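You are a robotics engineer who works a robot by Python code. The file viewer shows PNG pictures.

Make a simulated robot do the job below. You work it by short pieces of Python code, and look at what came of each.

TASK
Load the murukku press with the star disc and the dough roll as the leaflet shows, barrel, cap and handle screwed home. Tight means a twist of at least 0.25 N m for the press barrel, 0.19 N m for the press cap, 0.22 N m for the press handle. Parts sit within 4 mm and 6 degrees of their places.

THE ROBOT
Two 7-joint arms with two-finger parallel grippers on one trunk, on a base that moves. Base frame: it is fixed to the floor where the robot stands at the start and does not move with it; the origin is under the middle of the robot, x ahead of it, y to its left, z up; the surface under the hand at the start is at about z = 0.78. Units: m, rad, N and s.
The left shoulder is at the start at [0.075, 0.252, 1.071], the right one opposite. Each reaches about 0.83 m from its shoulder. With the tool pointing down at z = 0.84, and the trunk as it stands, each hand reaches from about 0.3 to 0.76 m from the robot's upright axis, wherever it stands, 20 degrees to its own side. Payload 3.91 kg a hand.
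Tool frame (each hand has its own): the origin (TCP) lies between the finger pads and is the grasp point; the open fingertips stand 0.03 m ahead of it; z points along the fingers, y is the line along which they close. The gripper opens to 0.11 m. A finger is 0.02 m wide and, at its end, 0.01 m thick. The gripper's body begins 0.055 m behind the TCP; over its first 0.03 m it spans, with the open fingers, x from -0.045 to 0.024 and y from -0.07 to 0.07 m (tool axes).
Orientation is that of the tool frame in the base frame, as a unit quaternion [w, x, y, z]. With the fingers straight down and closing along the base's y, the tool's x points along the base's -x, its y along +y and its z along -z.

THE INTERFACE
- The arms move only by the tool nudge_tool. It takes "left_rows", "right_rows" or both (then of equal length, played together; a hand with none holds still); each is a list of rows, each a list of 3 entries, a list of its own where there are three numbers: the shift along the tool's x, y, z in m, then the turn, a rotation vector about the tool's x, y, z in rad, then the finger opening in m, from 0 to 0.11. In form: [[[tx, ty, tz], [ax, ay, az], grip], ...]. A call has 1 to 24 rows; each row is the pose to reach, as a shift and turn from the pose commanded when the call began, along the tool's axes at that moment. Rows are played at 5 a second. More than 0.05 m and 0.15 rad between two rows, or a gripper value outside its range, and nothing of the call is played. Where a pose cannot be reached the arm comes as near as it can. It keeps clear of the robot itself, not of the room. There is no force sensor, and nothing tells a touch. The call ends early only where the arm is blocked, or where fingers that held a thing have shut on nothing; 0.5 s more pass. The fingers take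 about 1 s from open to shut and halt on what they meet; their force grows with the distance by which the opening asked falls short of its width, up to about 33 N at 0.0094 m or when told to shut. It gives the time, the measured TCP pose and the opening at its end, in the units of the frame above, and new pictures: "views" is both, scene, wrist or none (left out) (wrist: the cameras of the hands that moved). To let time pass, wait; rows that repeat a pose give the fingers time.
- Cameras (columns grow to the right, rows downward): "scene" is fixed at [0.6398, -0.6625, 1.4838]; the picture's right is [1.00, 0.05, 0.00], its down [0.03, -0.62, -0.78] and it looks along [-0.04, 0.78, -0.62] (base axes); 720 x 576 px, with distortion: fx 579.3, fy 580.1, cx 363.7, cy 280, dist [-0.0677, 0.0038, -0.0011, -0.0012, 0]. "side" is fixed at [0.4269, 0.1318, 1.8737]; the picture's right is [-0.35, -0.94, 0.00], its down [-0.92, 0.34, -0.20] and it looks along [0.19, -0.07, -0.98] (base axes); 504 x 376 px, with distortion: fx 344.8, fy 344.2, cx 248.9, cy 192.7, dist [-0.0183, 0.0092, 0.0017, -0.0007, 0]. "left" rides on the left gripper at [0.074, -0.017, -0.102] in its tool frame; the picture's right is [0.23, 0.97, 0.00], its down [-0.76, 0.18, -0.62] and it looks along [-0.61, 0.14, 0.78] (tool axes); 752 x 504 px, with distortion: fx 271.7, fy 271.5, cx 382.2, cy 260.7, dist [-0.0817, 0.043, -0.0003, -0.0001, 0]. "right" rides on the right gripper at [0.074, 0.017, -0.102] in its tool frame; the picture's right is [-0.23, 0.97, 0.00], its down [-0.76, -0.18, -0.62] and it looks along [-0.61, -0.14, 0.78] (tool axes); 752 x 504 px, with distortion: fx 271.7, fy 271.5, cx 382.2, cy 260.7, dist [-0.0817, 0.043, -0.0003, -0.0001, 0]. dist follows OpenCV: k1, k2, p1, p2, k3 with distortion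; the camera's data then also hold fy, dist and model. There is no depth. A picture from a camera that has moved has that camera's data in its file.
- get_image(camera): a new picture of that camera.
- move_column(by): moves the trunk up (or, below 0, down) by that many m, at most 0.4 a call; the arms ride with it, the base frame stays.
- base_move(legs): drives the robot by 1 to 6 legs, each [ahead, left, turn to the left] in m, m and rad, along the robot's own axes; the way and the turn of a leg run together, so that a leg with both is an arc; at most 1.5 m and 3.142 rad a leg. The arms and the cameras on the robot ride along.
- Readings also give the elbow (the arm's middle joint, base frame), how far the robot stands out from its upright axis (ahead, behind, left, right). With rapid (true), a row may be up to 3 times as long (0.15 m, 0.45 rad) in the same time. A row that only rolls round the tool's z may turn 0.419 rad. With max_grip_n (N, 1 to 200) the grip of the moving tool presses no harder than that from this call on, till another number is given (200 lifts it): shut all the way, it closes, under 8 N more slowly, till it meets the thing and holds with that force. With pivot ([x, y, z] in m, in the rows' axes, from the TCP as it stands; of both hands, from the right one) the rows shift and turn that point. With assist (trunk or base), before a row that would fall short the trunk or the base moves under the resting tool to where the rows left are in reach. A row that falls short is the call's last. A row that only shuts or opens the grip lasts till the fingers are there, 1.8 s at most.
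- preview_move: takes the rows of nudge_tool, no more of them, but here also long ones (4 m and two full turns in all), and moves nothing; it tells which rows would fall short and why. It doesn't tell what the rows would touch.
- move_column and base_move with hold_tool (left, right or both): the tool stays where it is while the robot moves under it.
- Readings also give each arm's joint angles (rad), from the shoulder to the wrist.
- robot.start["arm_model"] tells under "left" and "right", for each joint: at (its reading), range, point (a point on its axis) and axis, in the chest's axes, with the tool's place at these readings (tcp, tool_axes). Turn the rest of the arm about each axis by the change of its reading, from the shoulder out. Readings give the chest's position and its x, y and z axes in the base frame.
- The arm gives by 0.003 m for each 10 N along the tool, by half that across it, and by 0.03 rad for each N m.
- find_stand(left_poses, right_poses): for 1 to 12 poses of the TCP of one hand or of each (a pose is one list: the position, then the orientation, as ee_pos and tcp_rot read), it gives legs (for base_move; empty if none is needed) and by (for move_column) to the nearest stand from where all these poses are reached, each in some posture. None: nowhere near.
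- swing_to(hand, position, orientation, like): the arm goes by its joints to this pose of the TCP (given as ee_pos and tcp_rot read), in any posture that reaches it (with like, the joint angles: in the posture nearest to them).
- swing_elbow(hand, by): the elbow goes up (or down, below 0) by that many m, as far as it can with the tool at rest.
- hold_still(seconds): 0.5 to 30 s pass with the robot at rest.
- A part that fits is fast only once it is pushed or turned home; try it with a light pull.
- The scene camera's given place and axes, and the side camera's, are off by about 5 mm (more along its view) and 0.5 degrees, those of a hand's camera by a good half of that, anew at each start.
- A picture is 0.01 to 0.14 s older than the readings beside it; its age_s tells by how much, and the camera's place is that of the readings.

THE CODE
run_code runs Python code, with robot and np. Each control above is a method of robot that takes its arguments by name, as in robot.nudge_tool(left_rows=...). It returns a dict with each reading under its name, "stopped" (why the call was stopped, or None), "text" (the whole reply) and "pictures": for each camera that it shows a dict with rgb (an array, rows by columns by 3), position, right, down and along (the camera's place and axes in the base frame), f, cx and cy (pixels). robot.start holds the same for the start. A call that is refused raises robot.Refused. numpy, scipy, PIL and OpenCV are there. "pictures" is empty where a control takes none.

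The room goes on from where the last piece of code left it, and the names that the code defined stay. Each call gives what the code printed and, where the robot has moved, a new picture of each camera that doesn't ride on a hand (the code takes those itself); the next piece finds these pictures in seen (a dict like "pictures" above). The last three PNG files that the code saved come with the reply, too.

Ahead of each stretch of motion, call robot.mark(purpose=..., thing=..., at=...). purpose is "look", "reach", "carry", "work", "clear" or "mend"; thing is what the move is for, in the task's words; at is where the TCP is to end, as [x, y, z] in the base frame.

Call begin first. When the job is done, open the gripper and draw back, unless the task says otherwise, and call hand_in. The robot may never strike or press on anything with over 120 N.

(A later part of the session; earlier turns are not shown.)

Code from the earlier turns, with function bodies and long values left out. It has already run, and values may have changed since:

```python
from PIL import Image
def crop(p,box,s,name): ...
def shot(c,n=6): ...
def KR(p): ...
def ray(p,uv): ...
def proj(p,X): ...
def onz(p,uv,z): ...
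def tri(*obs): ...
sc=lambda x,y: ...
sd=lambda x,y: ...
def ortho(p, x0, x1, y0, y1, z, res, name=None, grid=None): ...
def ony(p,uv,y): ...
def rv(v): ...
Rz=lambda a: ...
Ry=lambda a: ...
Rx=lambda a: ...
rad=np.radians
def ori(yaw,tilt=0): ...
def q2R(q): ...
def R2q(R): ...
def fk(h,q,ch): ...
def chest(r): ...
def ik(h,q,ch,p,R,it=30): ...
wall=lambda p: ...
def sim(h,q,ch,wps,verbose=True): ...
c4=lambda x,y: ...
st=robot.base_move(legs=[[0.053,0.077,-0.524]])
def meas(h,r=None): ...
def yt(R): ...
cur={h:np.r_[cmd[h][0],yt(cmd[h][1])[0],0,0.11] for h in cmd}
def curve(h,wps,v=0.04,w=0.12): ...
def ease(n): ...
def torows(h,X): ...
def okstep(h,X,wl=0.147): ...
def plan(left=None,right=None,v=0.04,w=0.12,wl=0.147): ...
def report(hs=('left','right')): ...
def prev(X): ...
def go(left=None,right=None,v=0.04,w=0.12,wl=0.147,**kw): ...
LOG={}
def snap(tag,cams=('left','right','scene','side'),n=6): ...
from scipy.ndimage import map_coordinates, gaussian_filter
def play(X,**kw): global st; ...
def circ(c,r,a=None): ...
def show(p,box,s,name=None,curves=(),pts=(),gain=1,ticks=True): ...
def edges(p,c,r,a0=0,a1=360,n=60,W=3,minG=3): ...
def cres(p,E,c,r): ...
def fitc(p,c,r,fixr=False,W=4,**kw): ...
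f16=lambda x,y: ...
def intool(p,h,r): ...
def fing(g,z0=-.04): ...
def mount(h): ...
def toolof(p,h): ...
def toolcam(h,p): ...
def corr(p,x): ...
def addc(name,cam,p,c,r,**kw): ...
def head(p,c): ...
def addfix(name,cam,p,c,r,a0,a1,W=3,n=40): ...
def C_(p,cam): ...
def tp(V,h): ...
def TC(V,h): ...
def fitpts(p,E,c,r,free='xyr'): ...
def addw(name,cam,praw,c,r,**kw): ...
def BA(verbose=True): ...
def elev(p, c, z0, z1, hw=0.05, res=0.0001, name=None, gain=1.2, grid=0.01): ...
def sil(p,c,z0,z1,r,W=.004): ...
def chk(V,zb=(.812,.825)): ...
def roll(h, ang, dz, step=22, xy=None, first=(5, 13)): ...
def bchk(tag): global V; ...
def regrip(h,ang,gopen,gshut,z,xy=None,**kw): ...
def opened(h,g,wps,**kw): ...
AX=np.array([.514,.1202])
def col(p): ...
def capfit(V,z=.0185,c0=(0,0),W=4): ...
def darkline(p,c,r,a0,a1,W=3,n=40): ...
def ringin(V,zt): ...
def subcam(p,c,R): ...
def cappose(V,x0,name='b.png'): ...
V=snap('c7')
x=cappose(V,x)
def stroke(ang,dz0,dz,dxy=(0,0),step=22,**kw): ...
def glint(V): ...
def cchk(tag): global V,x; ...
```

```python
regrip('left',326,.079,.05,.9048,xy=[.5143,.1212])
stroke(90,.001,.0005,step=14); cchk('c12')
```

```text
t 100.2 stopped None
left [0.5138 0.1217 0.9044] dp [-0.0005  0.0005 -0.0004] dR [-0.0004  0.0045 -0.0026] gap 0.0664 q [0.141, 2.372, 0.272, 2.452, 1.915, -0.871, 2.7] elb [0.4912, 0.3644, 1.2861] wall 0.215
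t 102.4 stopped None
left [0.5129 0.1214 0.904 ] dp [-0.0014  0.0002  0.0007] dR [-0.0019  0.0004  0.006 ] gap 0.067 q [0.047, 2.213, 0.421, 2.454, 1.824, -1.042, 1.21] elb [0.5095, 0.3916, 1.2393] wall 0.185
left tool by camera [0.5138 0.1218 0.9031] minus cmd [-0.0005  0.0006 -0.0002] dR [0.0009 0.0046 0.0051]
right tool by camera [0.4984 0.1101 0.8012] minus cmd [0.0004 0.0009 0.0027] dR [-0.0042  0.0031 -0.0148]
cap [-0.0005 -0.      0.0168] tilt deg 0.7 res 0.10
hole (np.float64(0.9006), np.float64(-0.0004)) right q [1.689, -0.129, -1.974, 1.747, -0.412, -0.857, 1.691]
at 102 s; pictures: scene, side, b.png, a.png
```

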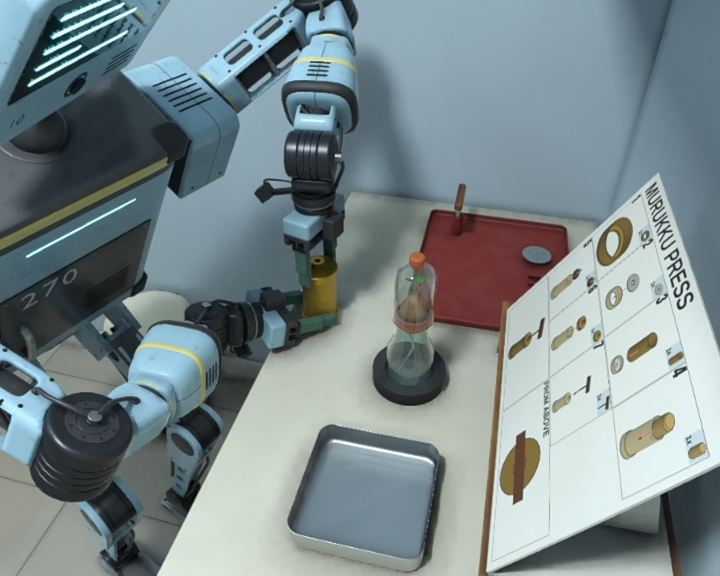

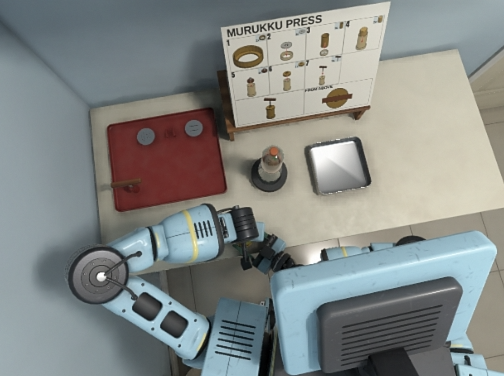

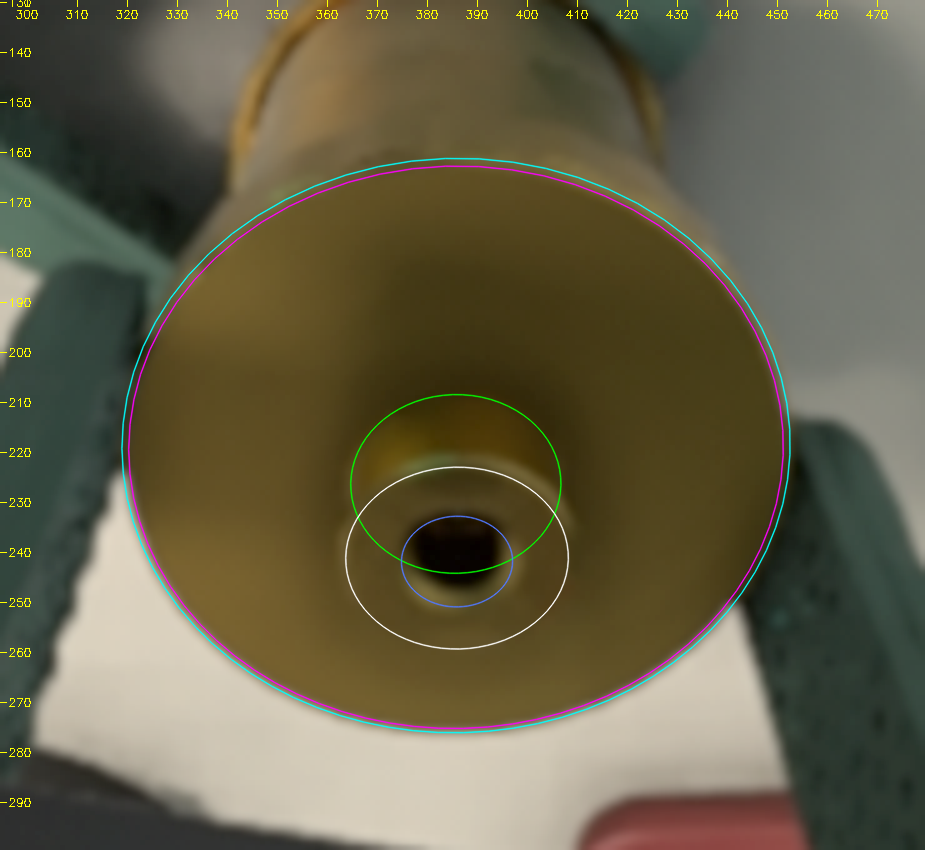

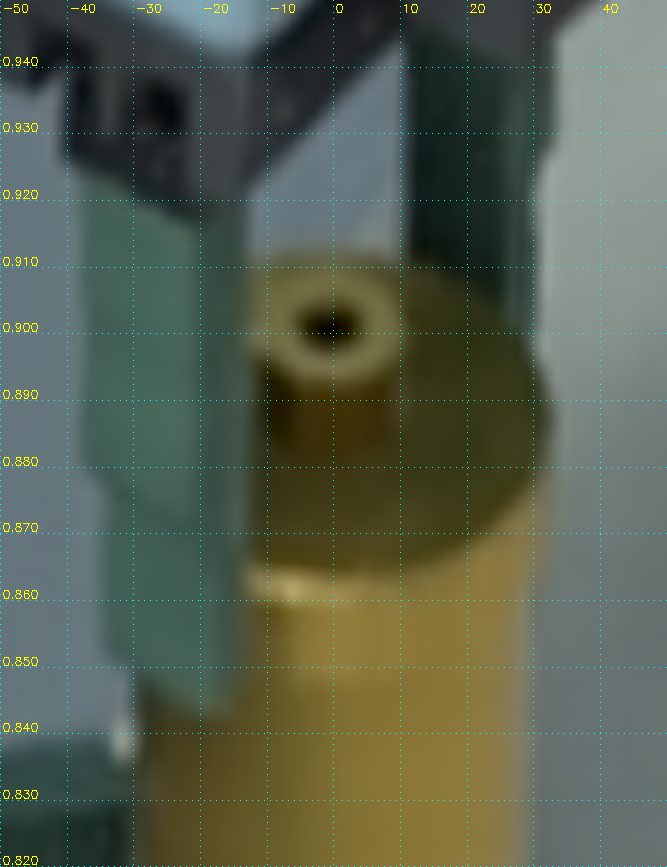

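```python
play(roll('left',15,0,step=5,first=(1,4)),max_grip_n=29); cchk('c13')
HD=np.array([.7765,.395])
ims=[elev(C_(V['scene'],'scene'),HD,.77,.93,.06,.0003)[0],elev(C_(LOG['bar6']['right'],'right'),HD,.77,.93,.06,.0003)[0],elev(C_(LOG['c1']['left'],'left'),HD,.77,.93,.06,.0003)[0]]; Image.fromarray(np.hstack(ims)).save('a.png')
show(LOG['c2']['left'],(540,270,752,504),4.5,'b.png',gain=1.3); show(V['side'],(100,165,155,205),16,'c.png',gain=1.3);
```

```text
t 103.6 stopped None
left [0.5132 0.1213 0.9042] dp [-0.0011  0.0001  0.0009] dR [0.0014 0.0037 0.0177] gap 0.0667 q [0.035, 2.197, 0.442, 2.452, 1.817, -1.063, 0.963] elb [0.5118, 0.3919, 1.236] wall 0.184
left tool by camera [0.5147 0.1217 0.9033] minus cmd [0.0004 0.0005 0.    ] dR [0.001  0.0021 0.0164]
right tool by camera [0.4976 0.1098 0.8002] minus cmd [-0.0004  0.0005  0.0017] dR [-0.002   0.0034 -0.0219]
cap [-0.001   0.0001  0.0175] tilt deg 0.4 res 0.10
hole (np.float64(0.9002), np.float64(0.0002)) right q [1.688, -0.131, -1.974, 1.747, -0.408, -0.866, 1.689]
at 104 s; pictures: scene, side, a.png, b.png, c.png
```

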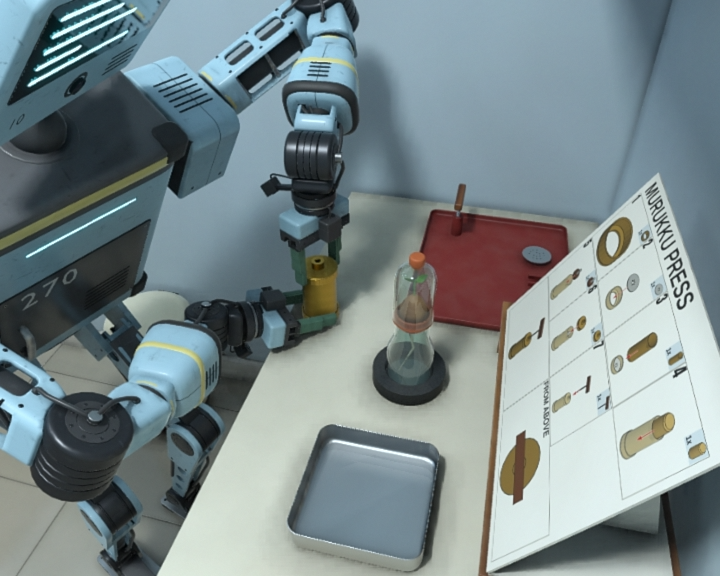

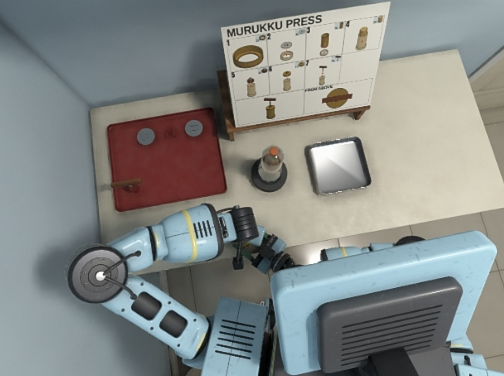

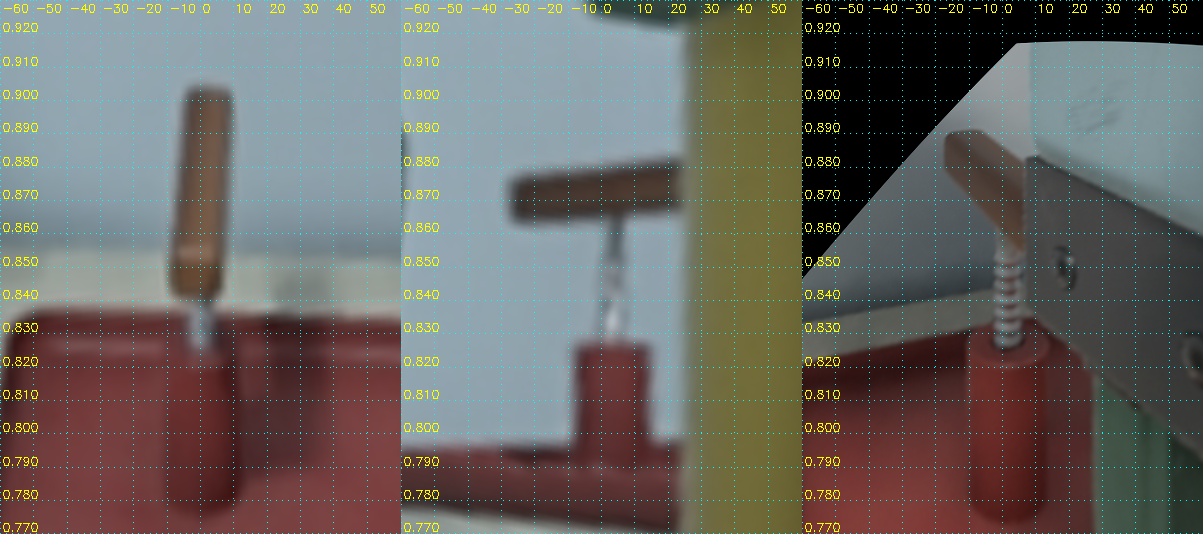

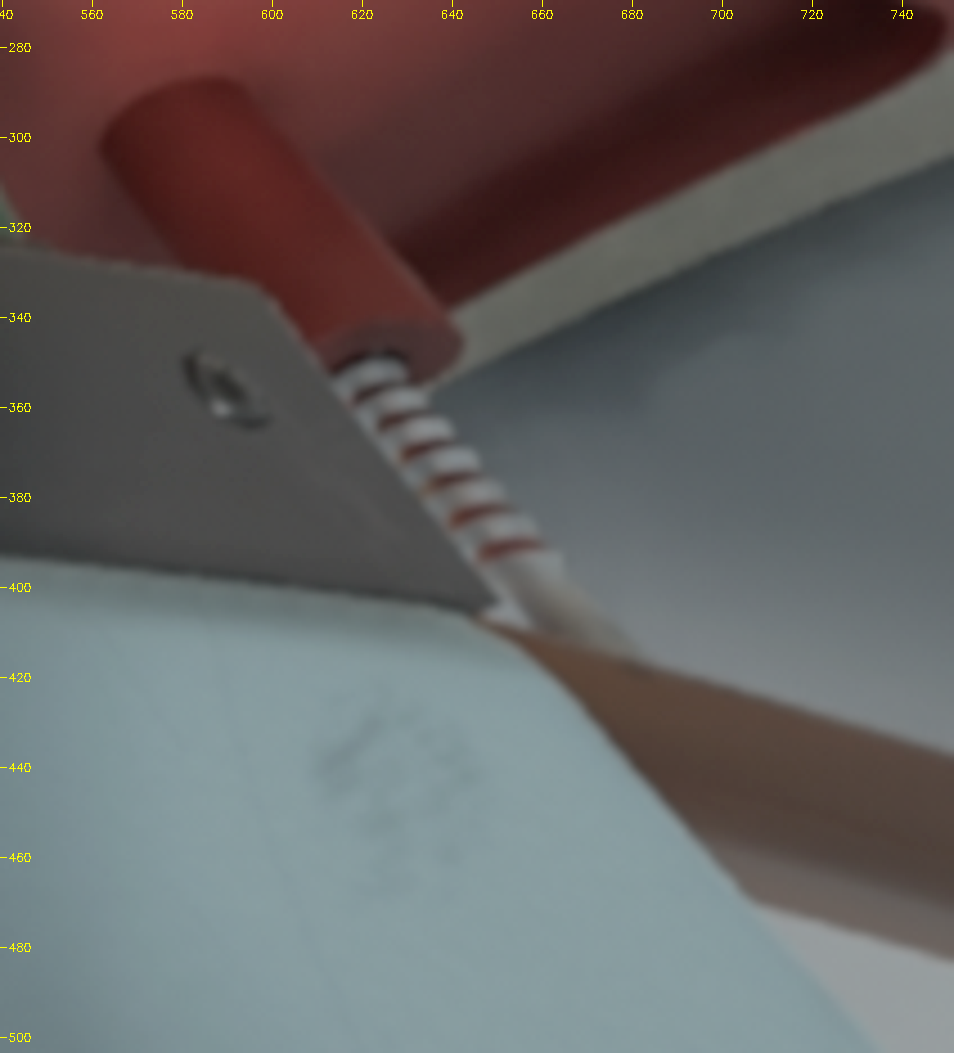

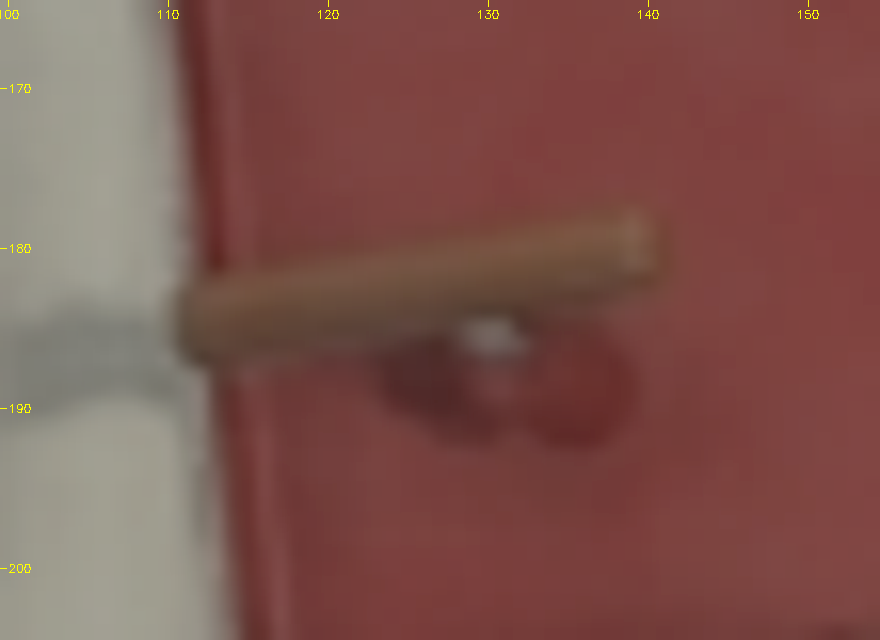

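```python
ps=C_(V['scene'],'scene'); pd=C_(V['side'],'side')
e1=onz(pd,(110.9,184.9),.879); e2=onz(pd,(139.8,179.9),.879); print(e1,e2,(e1+e2)/2,np.linalg.norm(e1-e2),np.degrees(np.arctan2(*(e1-e2)[[1,0]])))
HD=(e1+e2)[:2]/2; yh=np.degrees(np.arctan2(*(e1-e2)[[1,0]]))-90
X=opened('left',.08,[[.517,.122,.938,-38,0,.085],[.57,.135,.955,-34,0,.10],[.73,.25,.96,-20,0,.108],[HD[0]-.004,HD[1]-.02,.945,yh,0,.108],[*HD,.925,yh,0,.108]],w=.14); prev(X)
q=sim('left',st['left_joint angles'],chest(st),[(str(i),x[:3],ori(*x[3:5])) for i,x in enumerate(X['left'])][1::2]); print(X['left'][-4:])
sim('left',q,chest(st),[('dn',[*HD,.895],ori(yh)),('up',[*HD,.96],ori(yh)),('a',[.75,.27,1.0],ori(10)),('b',[.6,.15,1.04],ori(50)),('c',[*AX,1.02],ori(66))]);
```

```text
[0.784  0.4358 0.879 ] [0.7685 0.3511 0.879 ] [0.7762 0.3934 0.879 ] 0.08608641942616133 79.63375174163434
13 rows: every row is in reach
1        [ 0.09  2.19  0.46  2.44  1.88 -1.11  0.94] elb [0.5  0.4  1.24] wall 0.176 err 0.000
3        [ 0.16  2.13  0.43  2.25  1.97 -1.23  0.8 ] elb [0.49 0.42 1.24] wall 0.160 err 0.000
5        [ 0.14  2.07  0.37  2.    1.96 -1.31  0.63] elb [0.5  0.43 1.22] wall 0.146 err 0.000
7        [ 0.13  2.01  0.32  1.74  1.95 -1.37  0.47] elb [0.5  0.44 1.2 ] wall 0.136 err 0.000
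9        [ 0.18  1.92  0.25  1.55  1.9  -1.44  0.37] elb [0.49 0.46 1.18] wall 0.118 err 0.000
11       [ 0.23  1.83  0.19  1.39  1.84 -1.48  0.24] elb [0.48 0.48 1.15] wall 0.103 err 0.000
[[  0.7553   0.3102   0.9564 -14.0658   0.       0.108 ]
 [  0.7674   0.3534   0.9499 -10.9199   0.       0.108 ]
 [  0.7741   0.3818   0.9393 -10.3662   0.       0.108 ]
 [  0.7762   0.3934   0.925  -10.3662   0.       0.108 ]]
dn       [ 0.15  1.79  0.17  1.37  1.82 -1.39  0.21] elb [0.48 0.48 1.13] wall 0.100 err 0.000
up       [ 0.27  1.84  0.19  1.34  1.85 -1.53  0.2 ] elb [0.48 0.48 1.16] wall 0.100 err 0.000
a        [ 0.17  2.05  0.29  1.56  2.02 -1.46  0.85] elb [0.49 0.44 1.21] wall 0.107 err 0.000
b        [ 0.39  2.27  0.31  2.07  2.23 -1.33  2.01] elb [0.45 0.41 1.29] wall 0.139 err 0.000
c        [ 0.45  2.4   0.33  2.34  2.31 -1.14  2.49] elb [0.43 0.39 1.32] wall 0.176 err 0.000
at 104 s; pictures: scene, side
```

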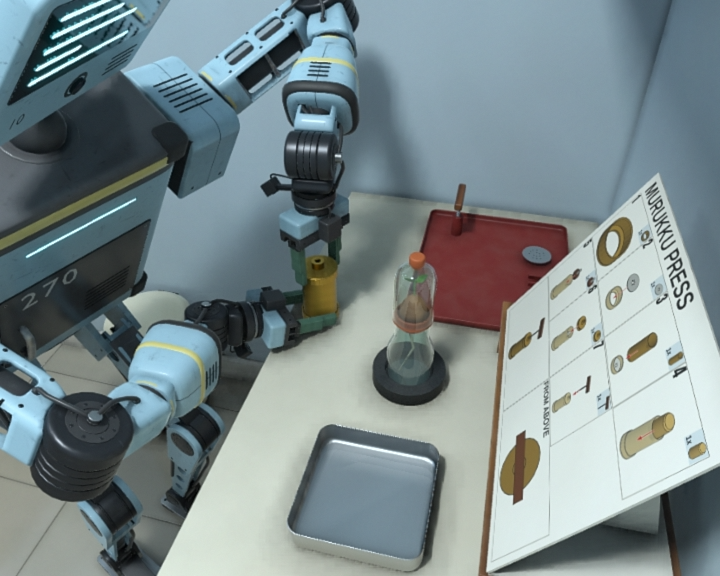

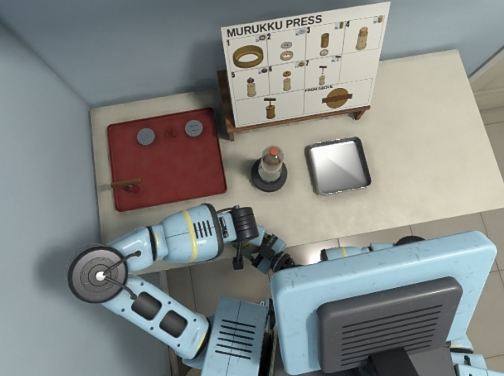

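```python
robot.mark(purpose='reach',thing='press handle',at=[*HD,.893])
play(X)
V=snap('h1'); tp(V,'left'); tp(V,'right')
p=C_(V['left'],'left')
def barbox(c,yaw,L=.086,w=.014):
    R=Rz(rad(yaw)); f=lambda z:np.array([[a*w/2,b*L/2,z] for a,b in((1,1),(1,-1),(-1,-1),(-1,1),(1,1))])@R.T+c; return [f(0),f(-w)]
show(p,(270,100,510,270),5,'a.png',gain=1.4);show(p,(270,100,510,270),5,'b.png',barbox([*HD,.88],yh)+[circ([*HD,.827],.0115),circ([*HD,.784],.0115)],gain=1.4);
```

```text
t 106.9 stopped None
left [0.7755 0.3927 0.9231] dp [-0.0007 -0.0007 -0.0019] dR [-0.004   0.0004 -0.0013] gap 0.1057 q [0.215, 1.803, 0.182, 1.365, 1.826, -1.459, 0.204] elb [0.4837, 0.4801, 1.1437] wall 0.102
left tool by camera [0.7772 0.3942 0.9217] minus cmd [ 0.001   0.0008 -0.0033] dR [-0.0036  0.0016 -0.0017]
right tool by camera [0.4982 0.1091 0.8009] minus cmd [ 0.0003 -0.0002  0.0024] dR [-0.0006  0.0024 -0.0043]
at 107 s; pictures: scene, side, a.png, b.png
```

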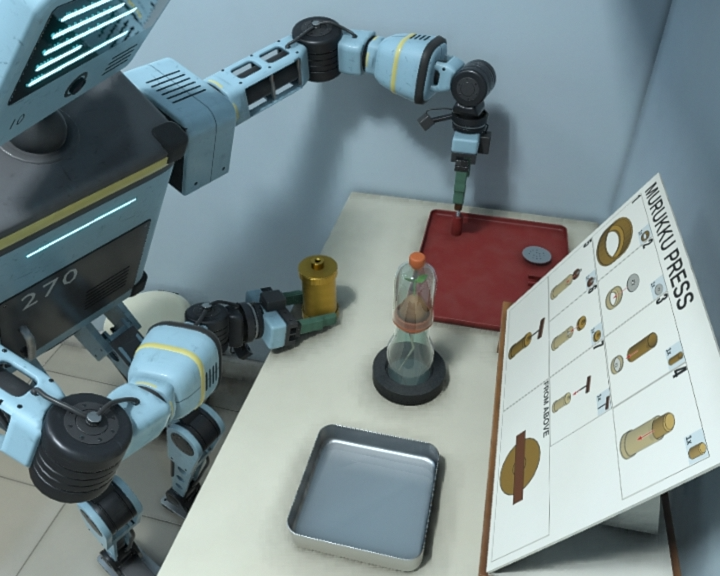

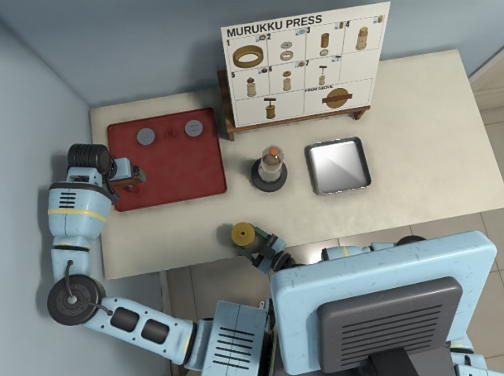

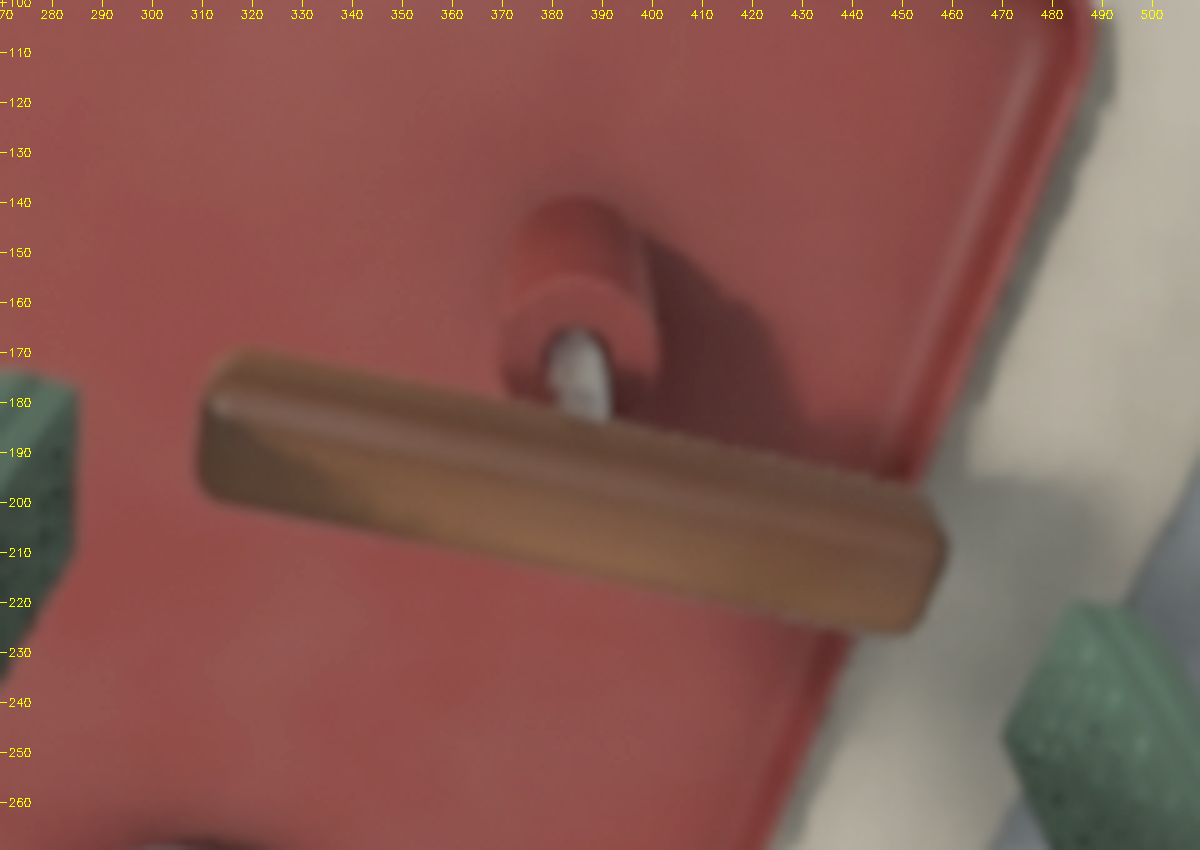

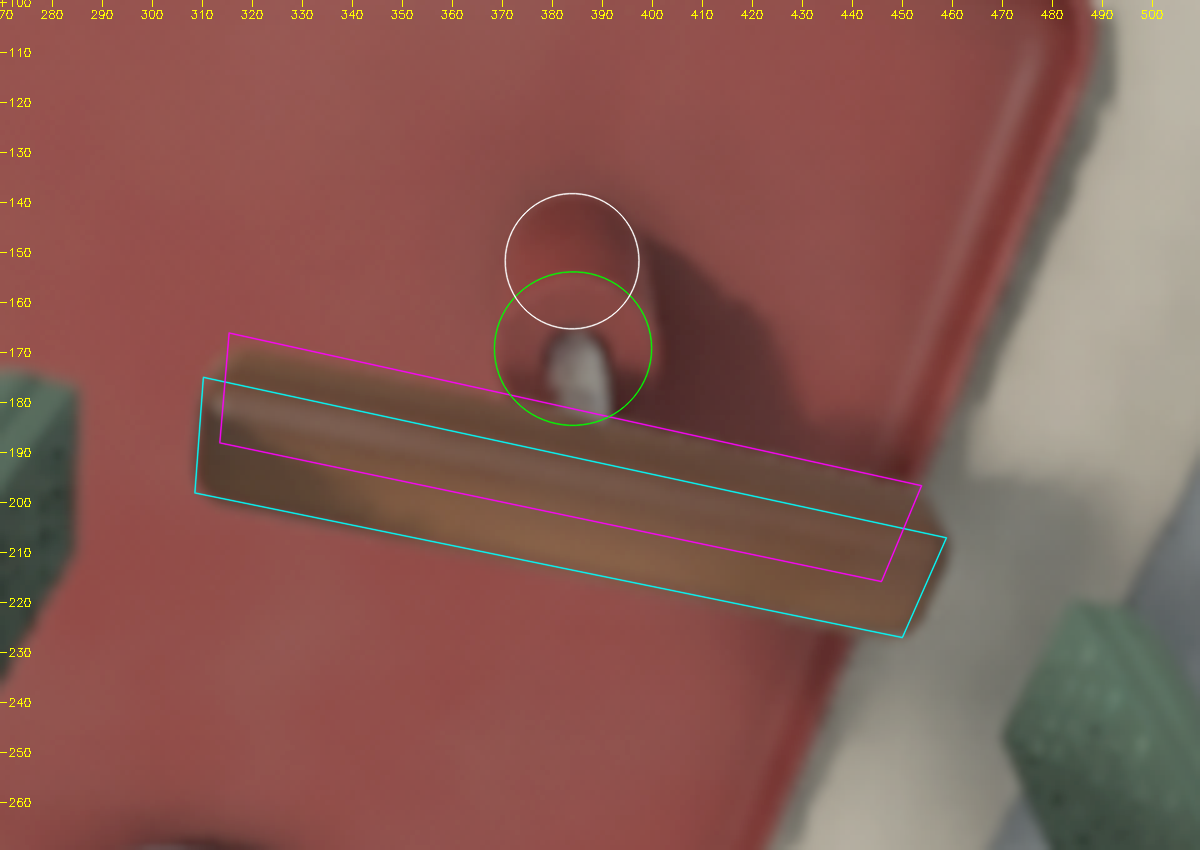

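```python
yh=-9.7
go(left=[[.7762,.3935,.894,yh,0.1,.099]],v=.02)
V=snap('h2'); t,R=tp(V,'left')
p=TC(V,'left'); zt_=t[2]+.0005
def tbar(z,x=0,y=0,L=.087,w=.014):
    f=lambda z:np.array([[x+a*w/2,y+b*L/2,z] for a,b in((1,1),(1,-1),(-1,-1),(-1,1),(1,1))]); return [f(z),f(z+w)]
show(p,(270,120,510,290),5,'b.png',tbar(zt_-.88)+[circ([0,0,zt_-.827],.0115),circ([0,0,zt_-.784],.0115)],gain=1.4);
elev(C_(V['scene'],'scene'),HD,.77,.93,.04,.0002,'a.png');
```

```text
t 107.6 stopped None
left [0.7761 0.3924 0.892 ] dp [-0.0001 -0.0011 -0.002 ] dR [-0.0014  0.0059 -0.005 ] gap 0.099 q [0.15, 1.785, 0.18, 1.372, 1.817, -1.389, 0.215] elb [0.4861, 0.4821, 1.1294] wall 0.100
left tool by camera [0.7763 0.3942 0.8915] minus cmd [ 0.0001  0.0007 -0.0025] dR [-0.002   0.0044 -0.0063]
at 108 s; pictures: scene, side, b.png, a.png
```

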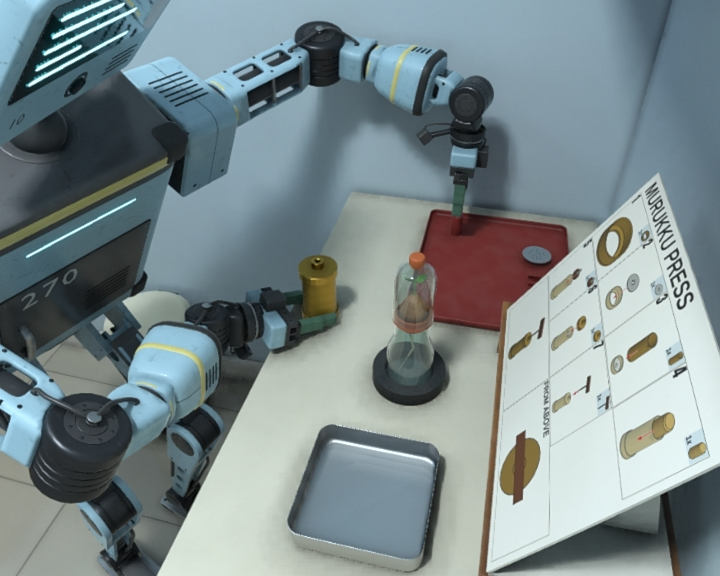

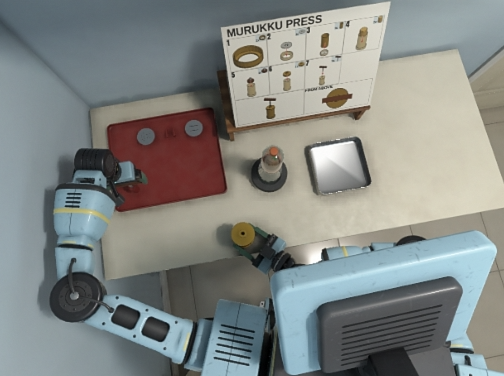

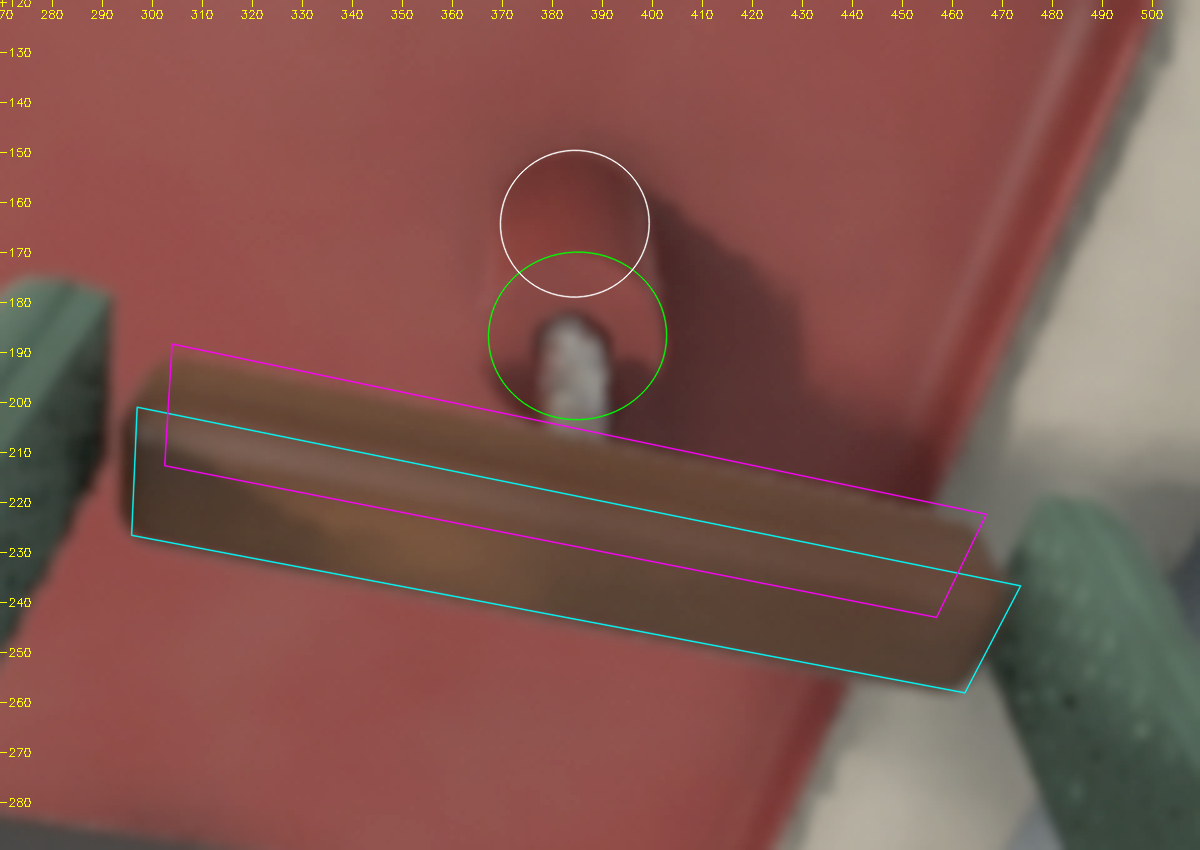

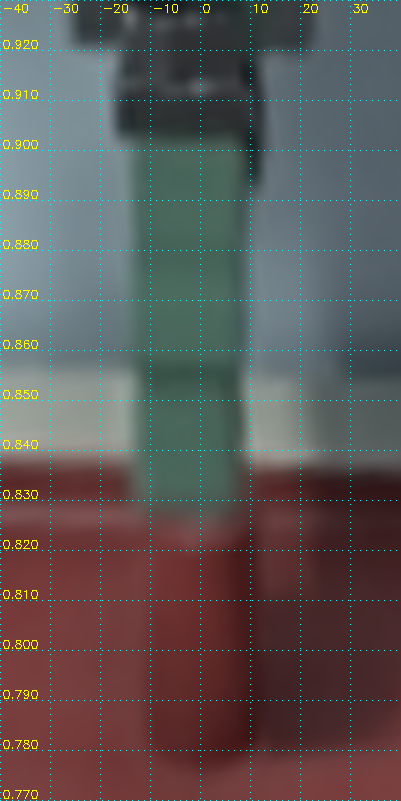

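```python
a=[.7769,.3928,.894,-9.2,.35]
play({'left':np.array([a+[.095],a+[.07]])},max_grip_n=26)
V=snap('h3',('left',),4); t,R=tp(V,'left')
show(TC(V,'left'),(270,120,510,290),4,'a.png',tbar(.012)+[circ([0,0,.065],.0115)],gain=1.4)
if .082<st['left_finger_gap']<.09:
    robot.mark(purpose='carry',thing='press handle',at=[*AX,.99])
    go(left=[[.7769,.3928,.950,-9.2,.35,.07]],v=.018)
    V=snap('h4'); t,R=tp(V,'left')
    show(TC(V,'left'),(270,120,510,290),5,'b.png',tbar(.012)+[circ([0,0,.106],.004)],gain=1.4)
    elev(C_(V['scene'],'scene'),HD,.77,.95,.04,.0002,'c.png');
```

```text
t 108.9 stopped None
left [0.7771 0.3928 0.8932] dp [ 0.0002  0.     -0.0008] dR [-0.0016 -0.0018 -0.0036] gap 0.0889 q [0.157, 1.784, 0.178, 1.379, 1.81, -1.384, 0.23] elb [0.484, 0.4858, 1.1315] wall 0.097
left tool by camera [0.7782 0.3933 0.8915] minus cmd [ 0.0013  0.0005 -0.0025] dR [ 0.0001 -0.001  -0.0048]
t 110.2 stopped None
left [0.7771 0.3939 0.95  ] dp [0.0002 0.0011 0.    ] dR [ 0.0002 -0.0039 -0.0036] gap 0.0889 q [0.264, 1.819, 0.188, 1.354, 1.826, -1.511, 0.22] elb [0.4813, 0.4829, 1.1487] wall 0.100
left tool by camera [0.7781 0.3955 0.9486] minus cmd [ 0.0012  0.0027 -0.0014] dR [ 0.0011 -0.001  -0.0049]
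at 110 s; pictures: scene, side, a.png, b.png, c.png
```

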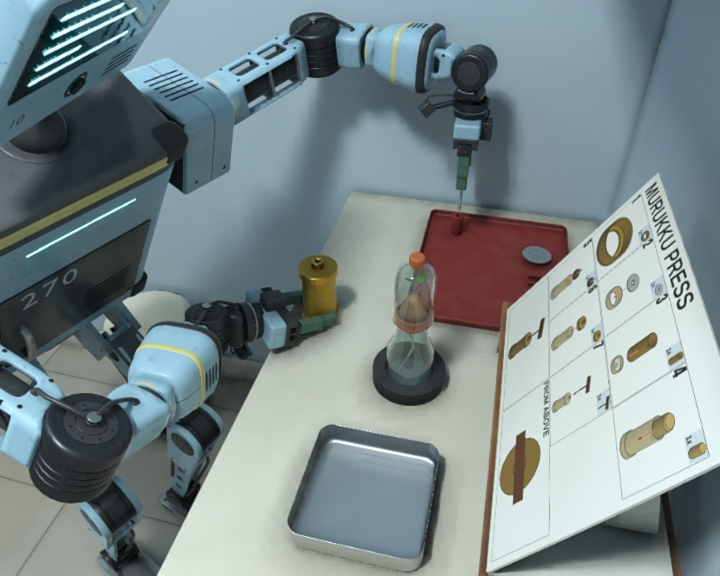

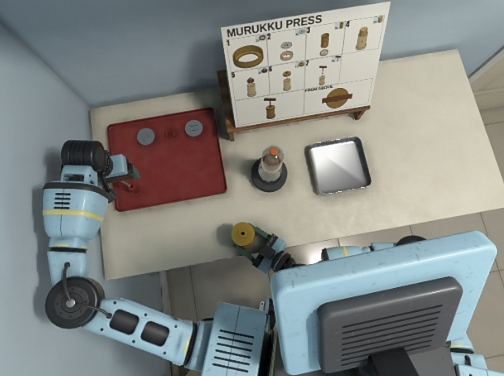

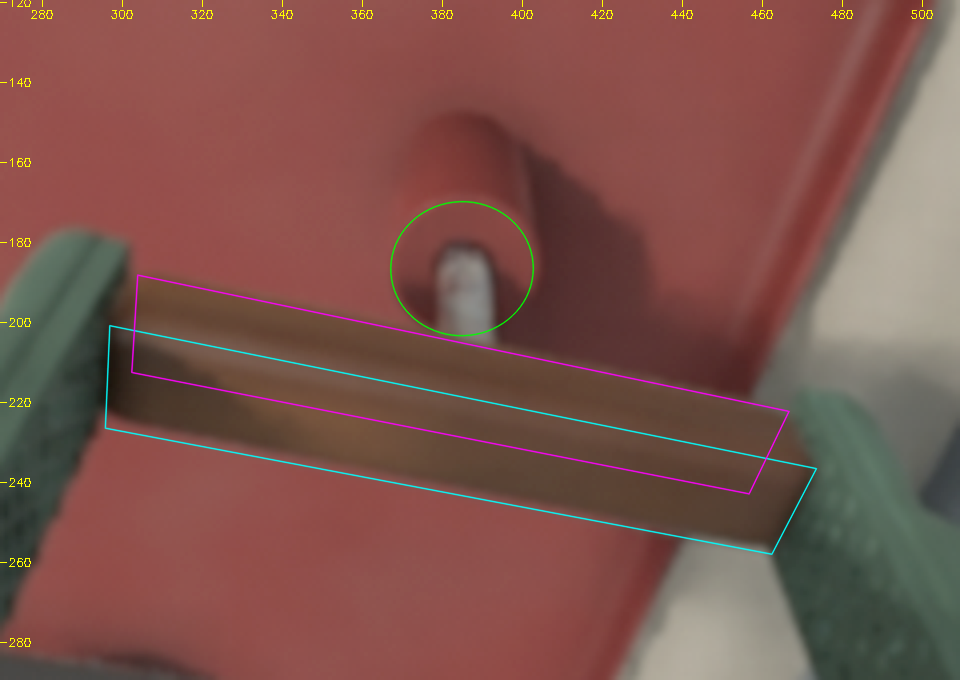

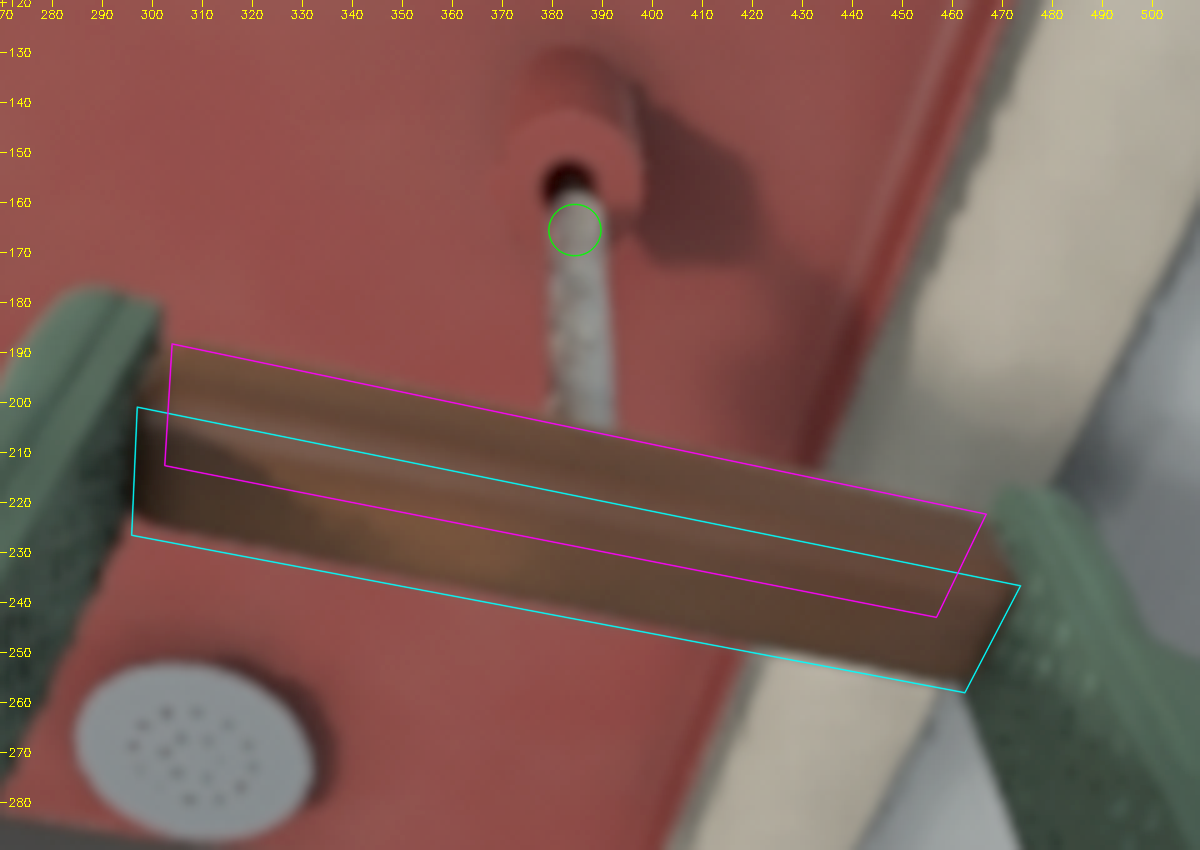

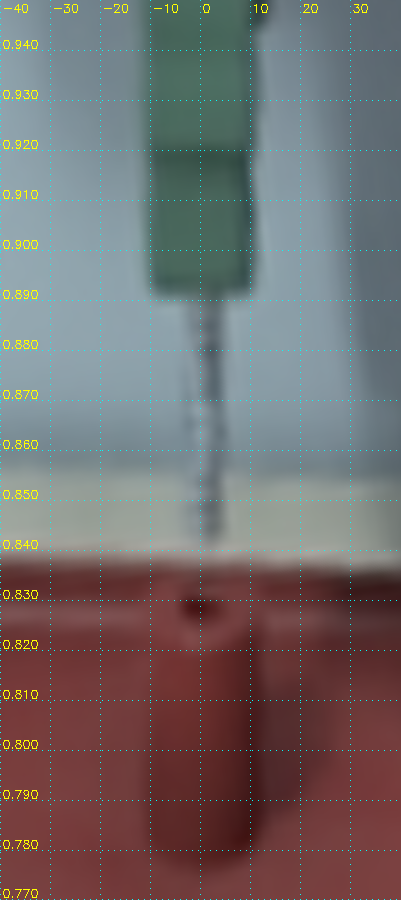

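```python
yH=84; ex=lambda yaw:np.array([-np.cos(rad(yaw)),-np.sin(rad(yaw))])
TH=np.array([.5143,.1215])-.001*ex(yH)
X=plan(left=[[.768,.35,.975,-2,.3,.07],[.72,.24,1.015,24,.2,.07],[.56,.135,1.036,72,0,.07],[*TH,1.019,yH,0,.07]],w=.14); prev(X)
q=sim('left',st['left_joint angles'],chest(st),[(str(i),x[:3],ori(*x[3:5])) for i,x in enumerate(X['left'])][::-1][::2][::-1])
sim('left',q,chest(st),[('in',[*TH,.99],ori(yH))]);
```

```text
14 rows: every row is in reach
1        [ 0.24  1.89  0.22  1.43  1.89 -1.51  0.44] elb [0.48 0.47 1.17] wall 0.105 err 0.000
3        [ 0.23  2.01  0.27  1.58  1.98 -1.49  0.88] elb [0.49 0.45 1.2 ] wall 0.115 err 0.000
5        [ 0.25  2.1   0.28  1.72  2.06 -1.44  1.32] elb [0.48 0.44 1.23] wall 0.134 err 0.000
7        [ 0.31  2.18  0.28  1.89  2.13 -1.39  1.74] elb [0.47 0.43 1.26] wall 0.149 err 0.000
9        [ 0.38  2.27  0.28  2.06  2.22 -1.31  2.15] elb [0.45 0.42 1.29] wall 0.161 err 0.000
11       [ 0.45  2.37  0.29  2.22  2.31 -1.21  2.53] elb [0.43 0.4  1.31] wall 0.176 err 0.000
13       [ 0.47  2.44  0.29  2.34  2.34 -1.1   2.77] elb [0.42 0.39 1.33] wall 0.195 err 0.000
in       [ 0.42  2.45  0.26  2.39  2.27 -1.01  2.8 ] elb [0.43 0.38 1.33] wall 0.210 err 0.000
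at 110 s; pictures: scene, side
```

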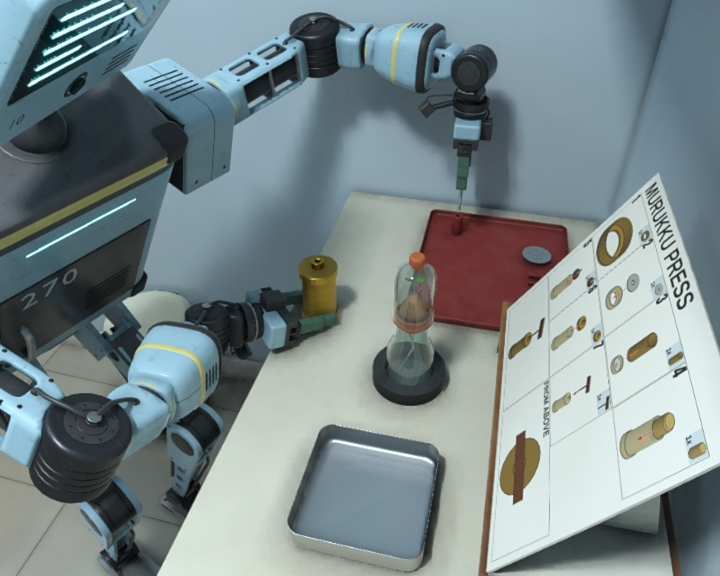

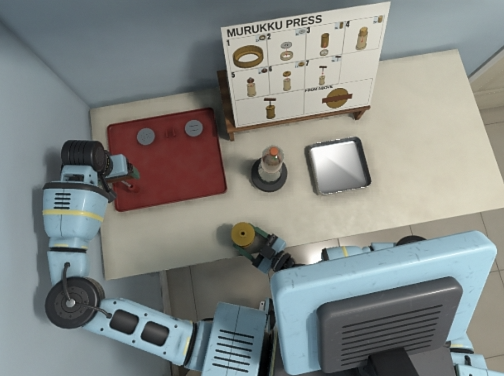

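```python
play(X)
def hshow(tag):
    global V
    V=snap(tag); t,R=tp(V,'left'); tp(V,'right')
    show(TC(V,'left'),(335,110,435,215),9,'b.png',gain=1.3)
    elev(C_(V['scene'],'scene'),AX,.86,1.01,.055,.00015,'a.png'); return t
hshow('h5');
```

```text
t 113.4 stopped None
left [0.5143 0.1213 1.0165] dp [-0.0001 -0.0012 -0.0025] dR [-0.0042  0.0016 -0.0028] gap 0.0889 q [0.459, 2.386, 0.325, 2.349, 2.304, -1.138, 2.801] elb [0.4286, 0.3997, 1.3158] wall 0.191
left tool by camera [0.5128 0.1225 1.0159] minus cmd [-0.0016  0.     -0.0031] dR [-0.005   0.0022 -0.0014]
right tool by camera [0.4986 0.1095 0.8009] minus cmd [0.0007 0.0002 0.0024] dR [-0.0001  0.0019 -0.0039]
at 113 s; pictures: scene, side, b.png, a.png
```

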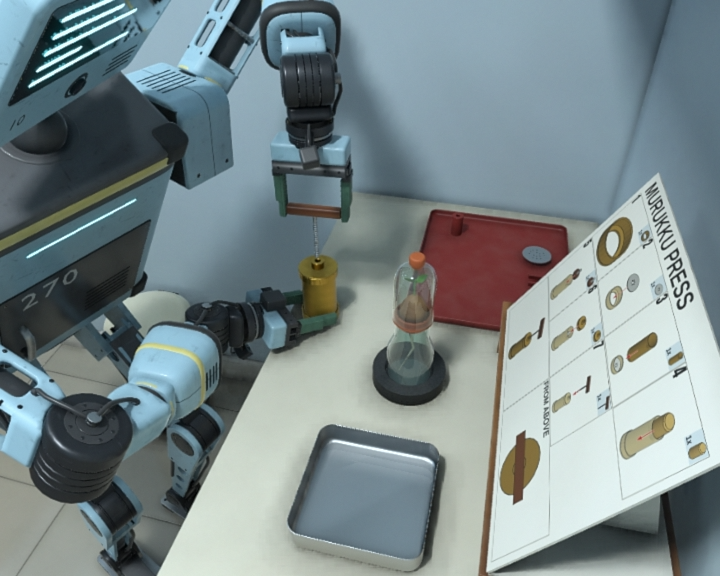

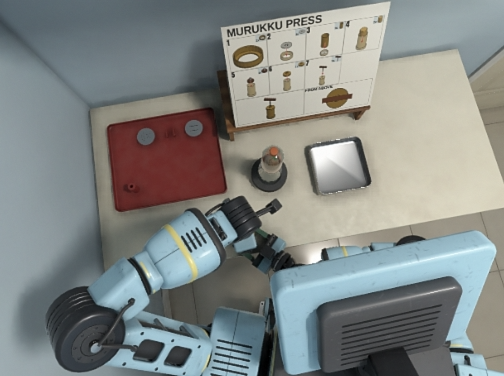

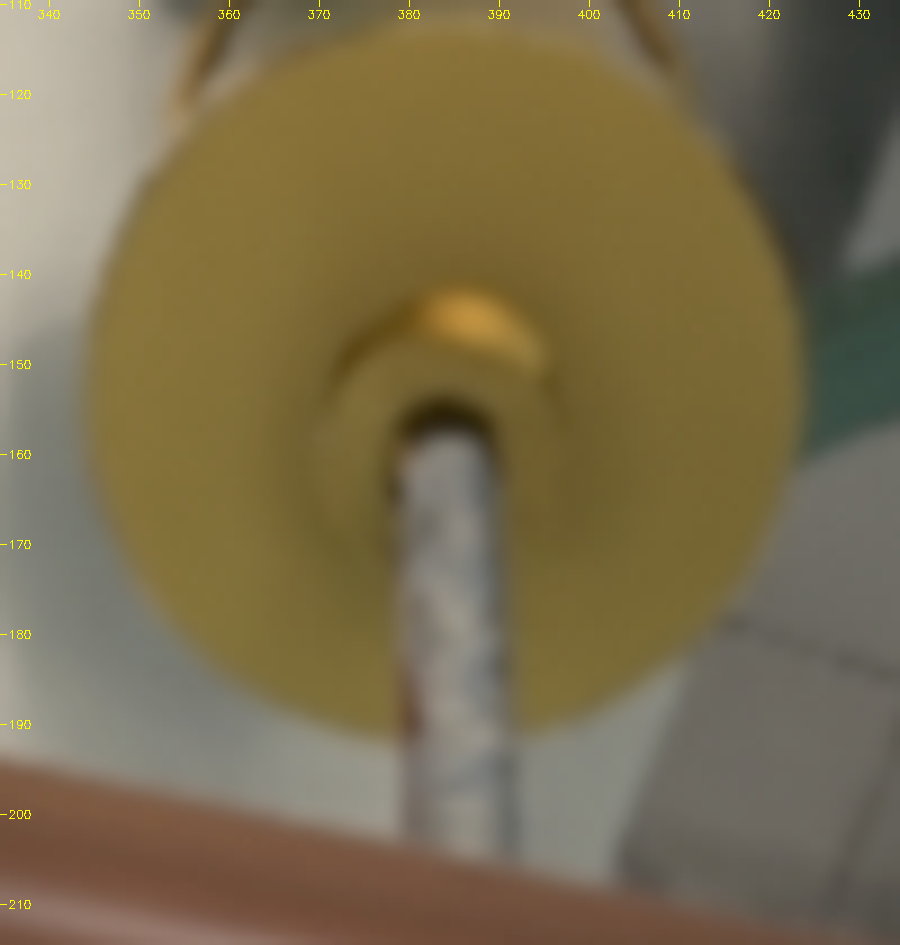

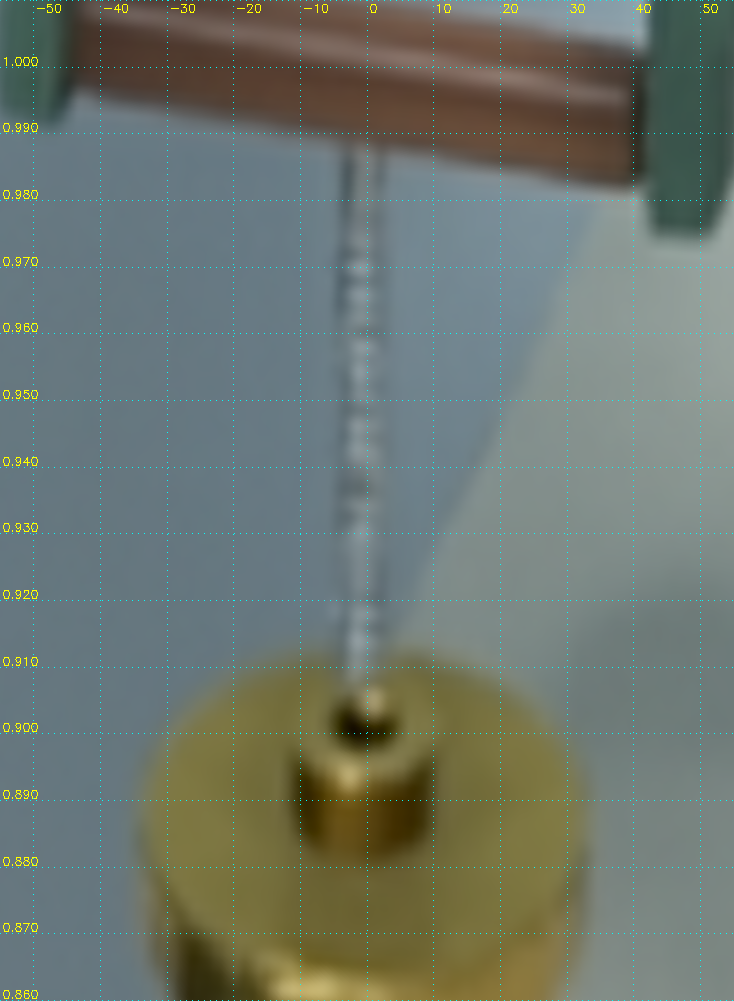

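```python
def capin(V,z):
    p=TC(V,'left'); E=np.vstack([edges(p,[0,0,z],.03355,a0=60,a1=150,W=3,n=30),edges(p,[0,0,z],.03355,a0=185,a1=290,W=3,n=30)]); c,r,res=fitpts(p,E,[0,0,z],.03355,'xy'); print('cap in tool',c,np.median(abs(res)),fitpts(p,E,c,r)[:2]); return c
capin(V,.1292); p=TC(V,'left')
for z in(.106,.108): print('tip',fitpts(p,[(379.6,162),(381,158.8),(384.3,157.3),(387.8,158.8),(389.3,162)],[0,0,z],.0036)[:2])
print('hole',fitpts(p,[(377.6,160),(379.7,155.6),(384,153.6),(388.6,155.5),(390.6,160)],[0,0,.116],.005)[:2])
```

```text
cap in tool [ 0.0007 -0.0007  0.1292] 0.2 (array([ 0.0004, -0.0006,  0.1292]), np.float64(0.03331939076971404))
tip (array([ 0.0025, -0.0006,  0.106 ]), np.float64(0.00368629337275954))
tip (array([ 0.0019, -0.0005,  0.108 ]), np.float64(0.003721924081999278))
hole (array([ 0.0008, -0.0004,  0.116 ]), np.float64(0.005153541980169867))
at 113 s; pictures: none, as the robot has not moved
```

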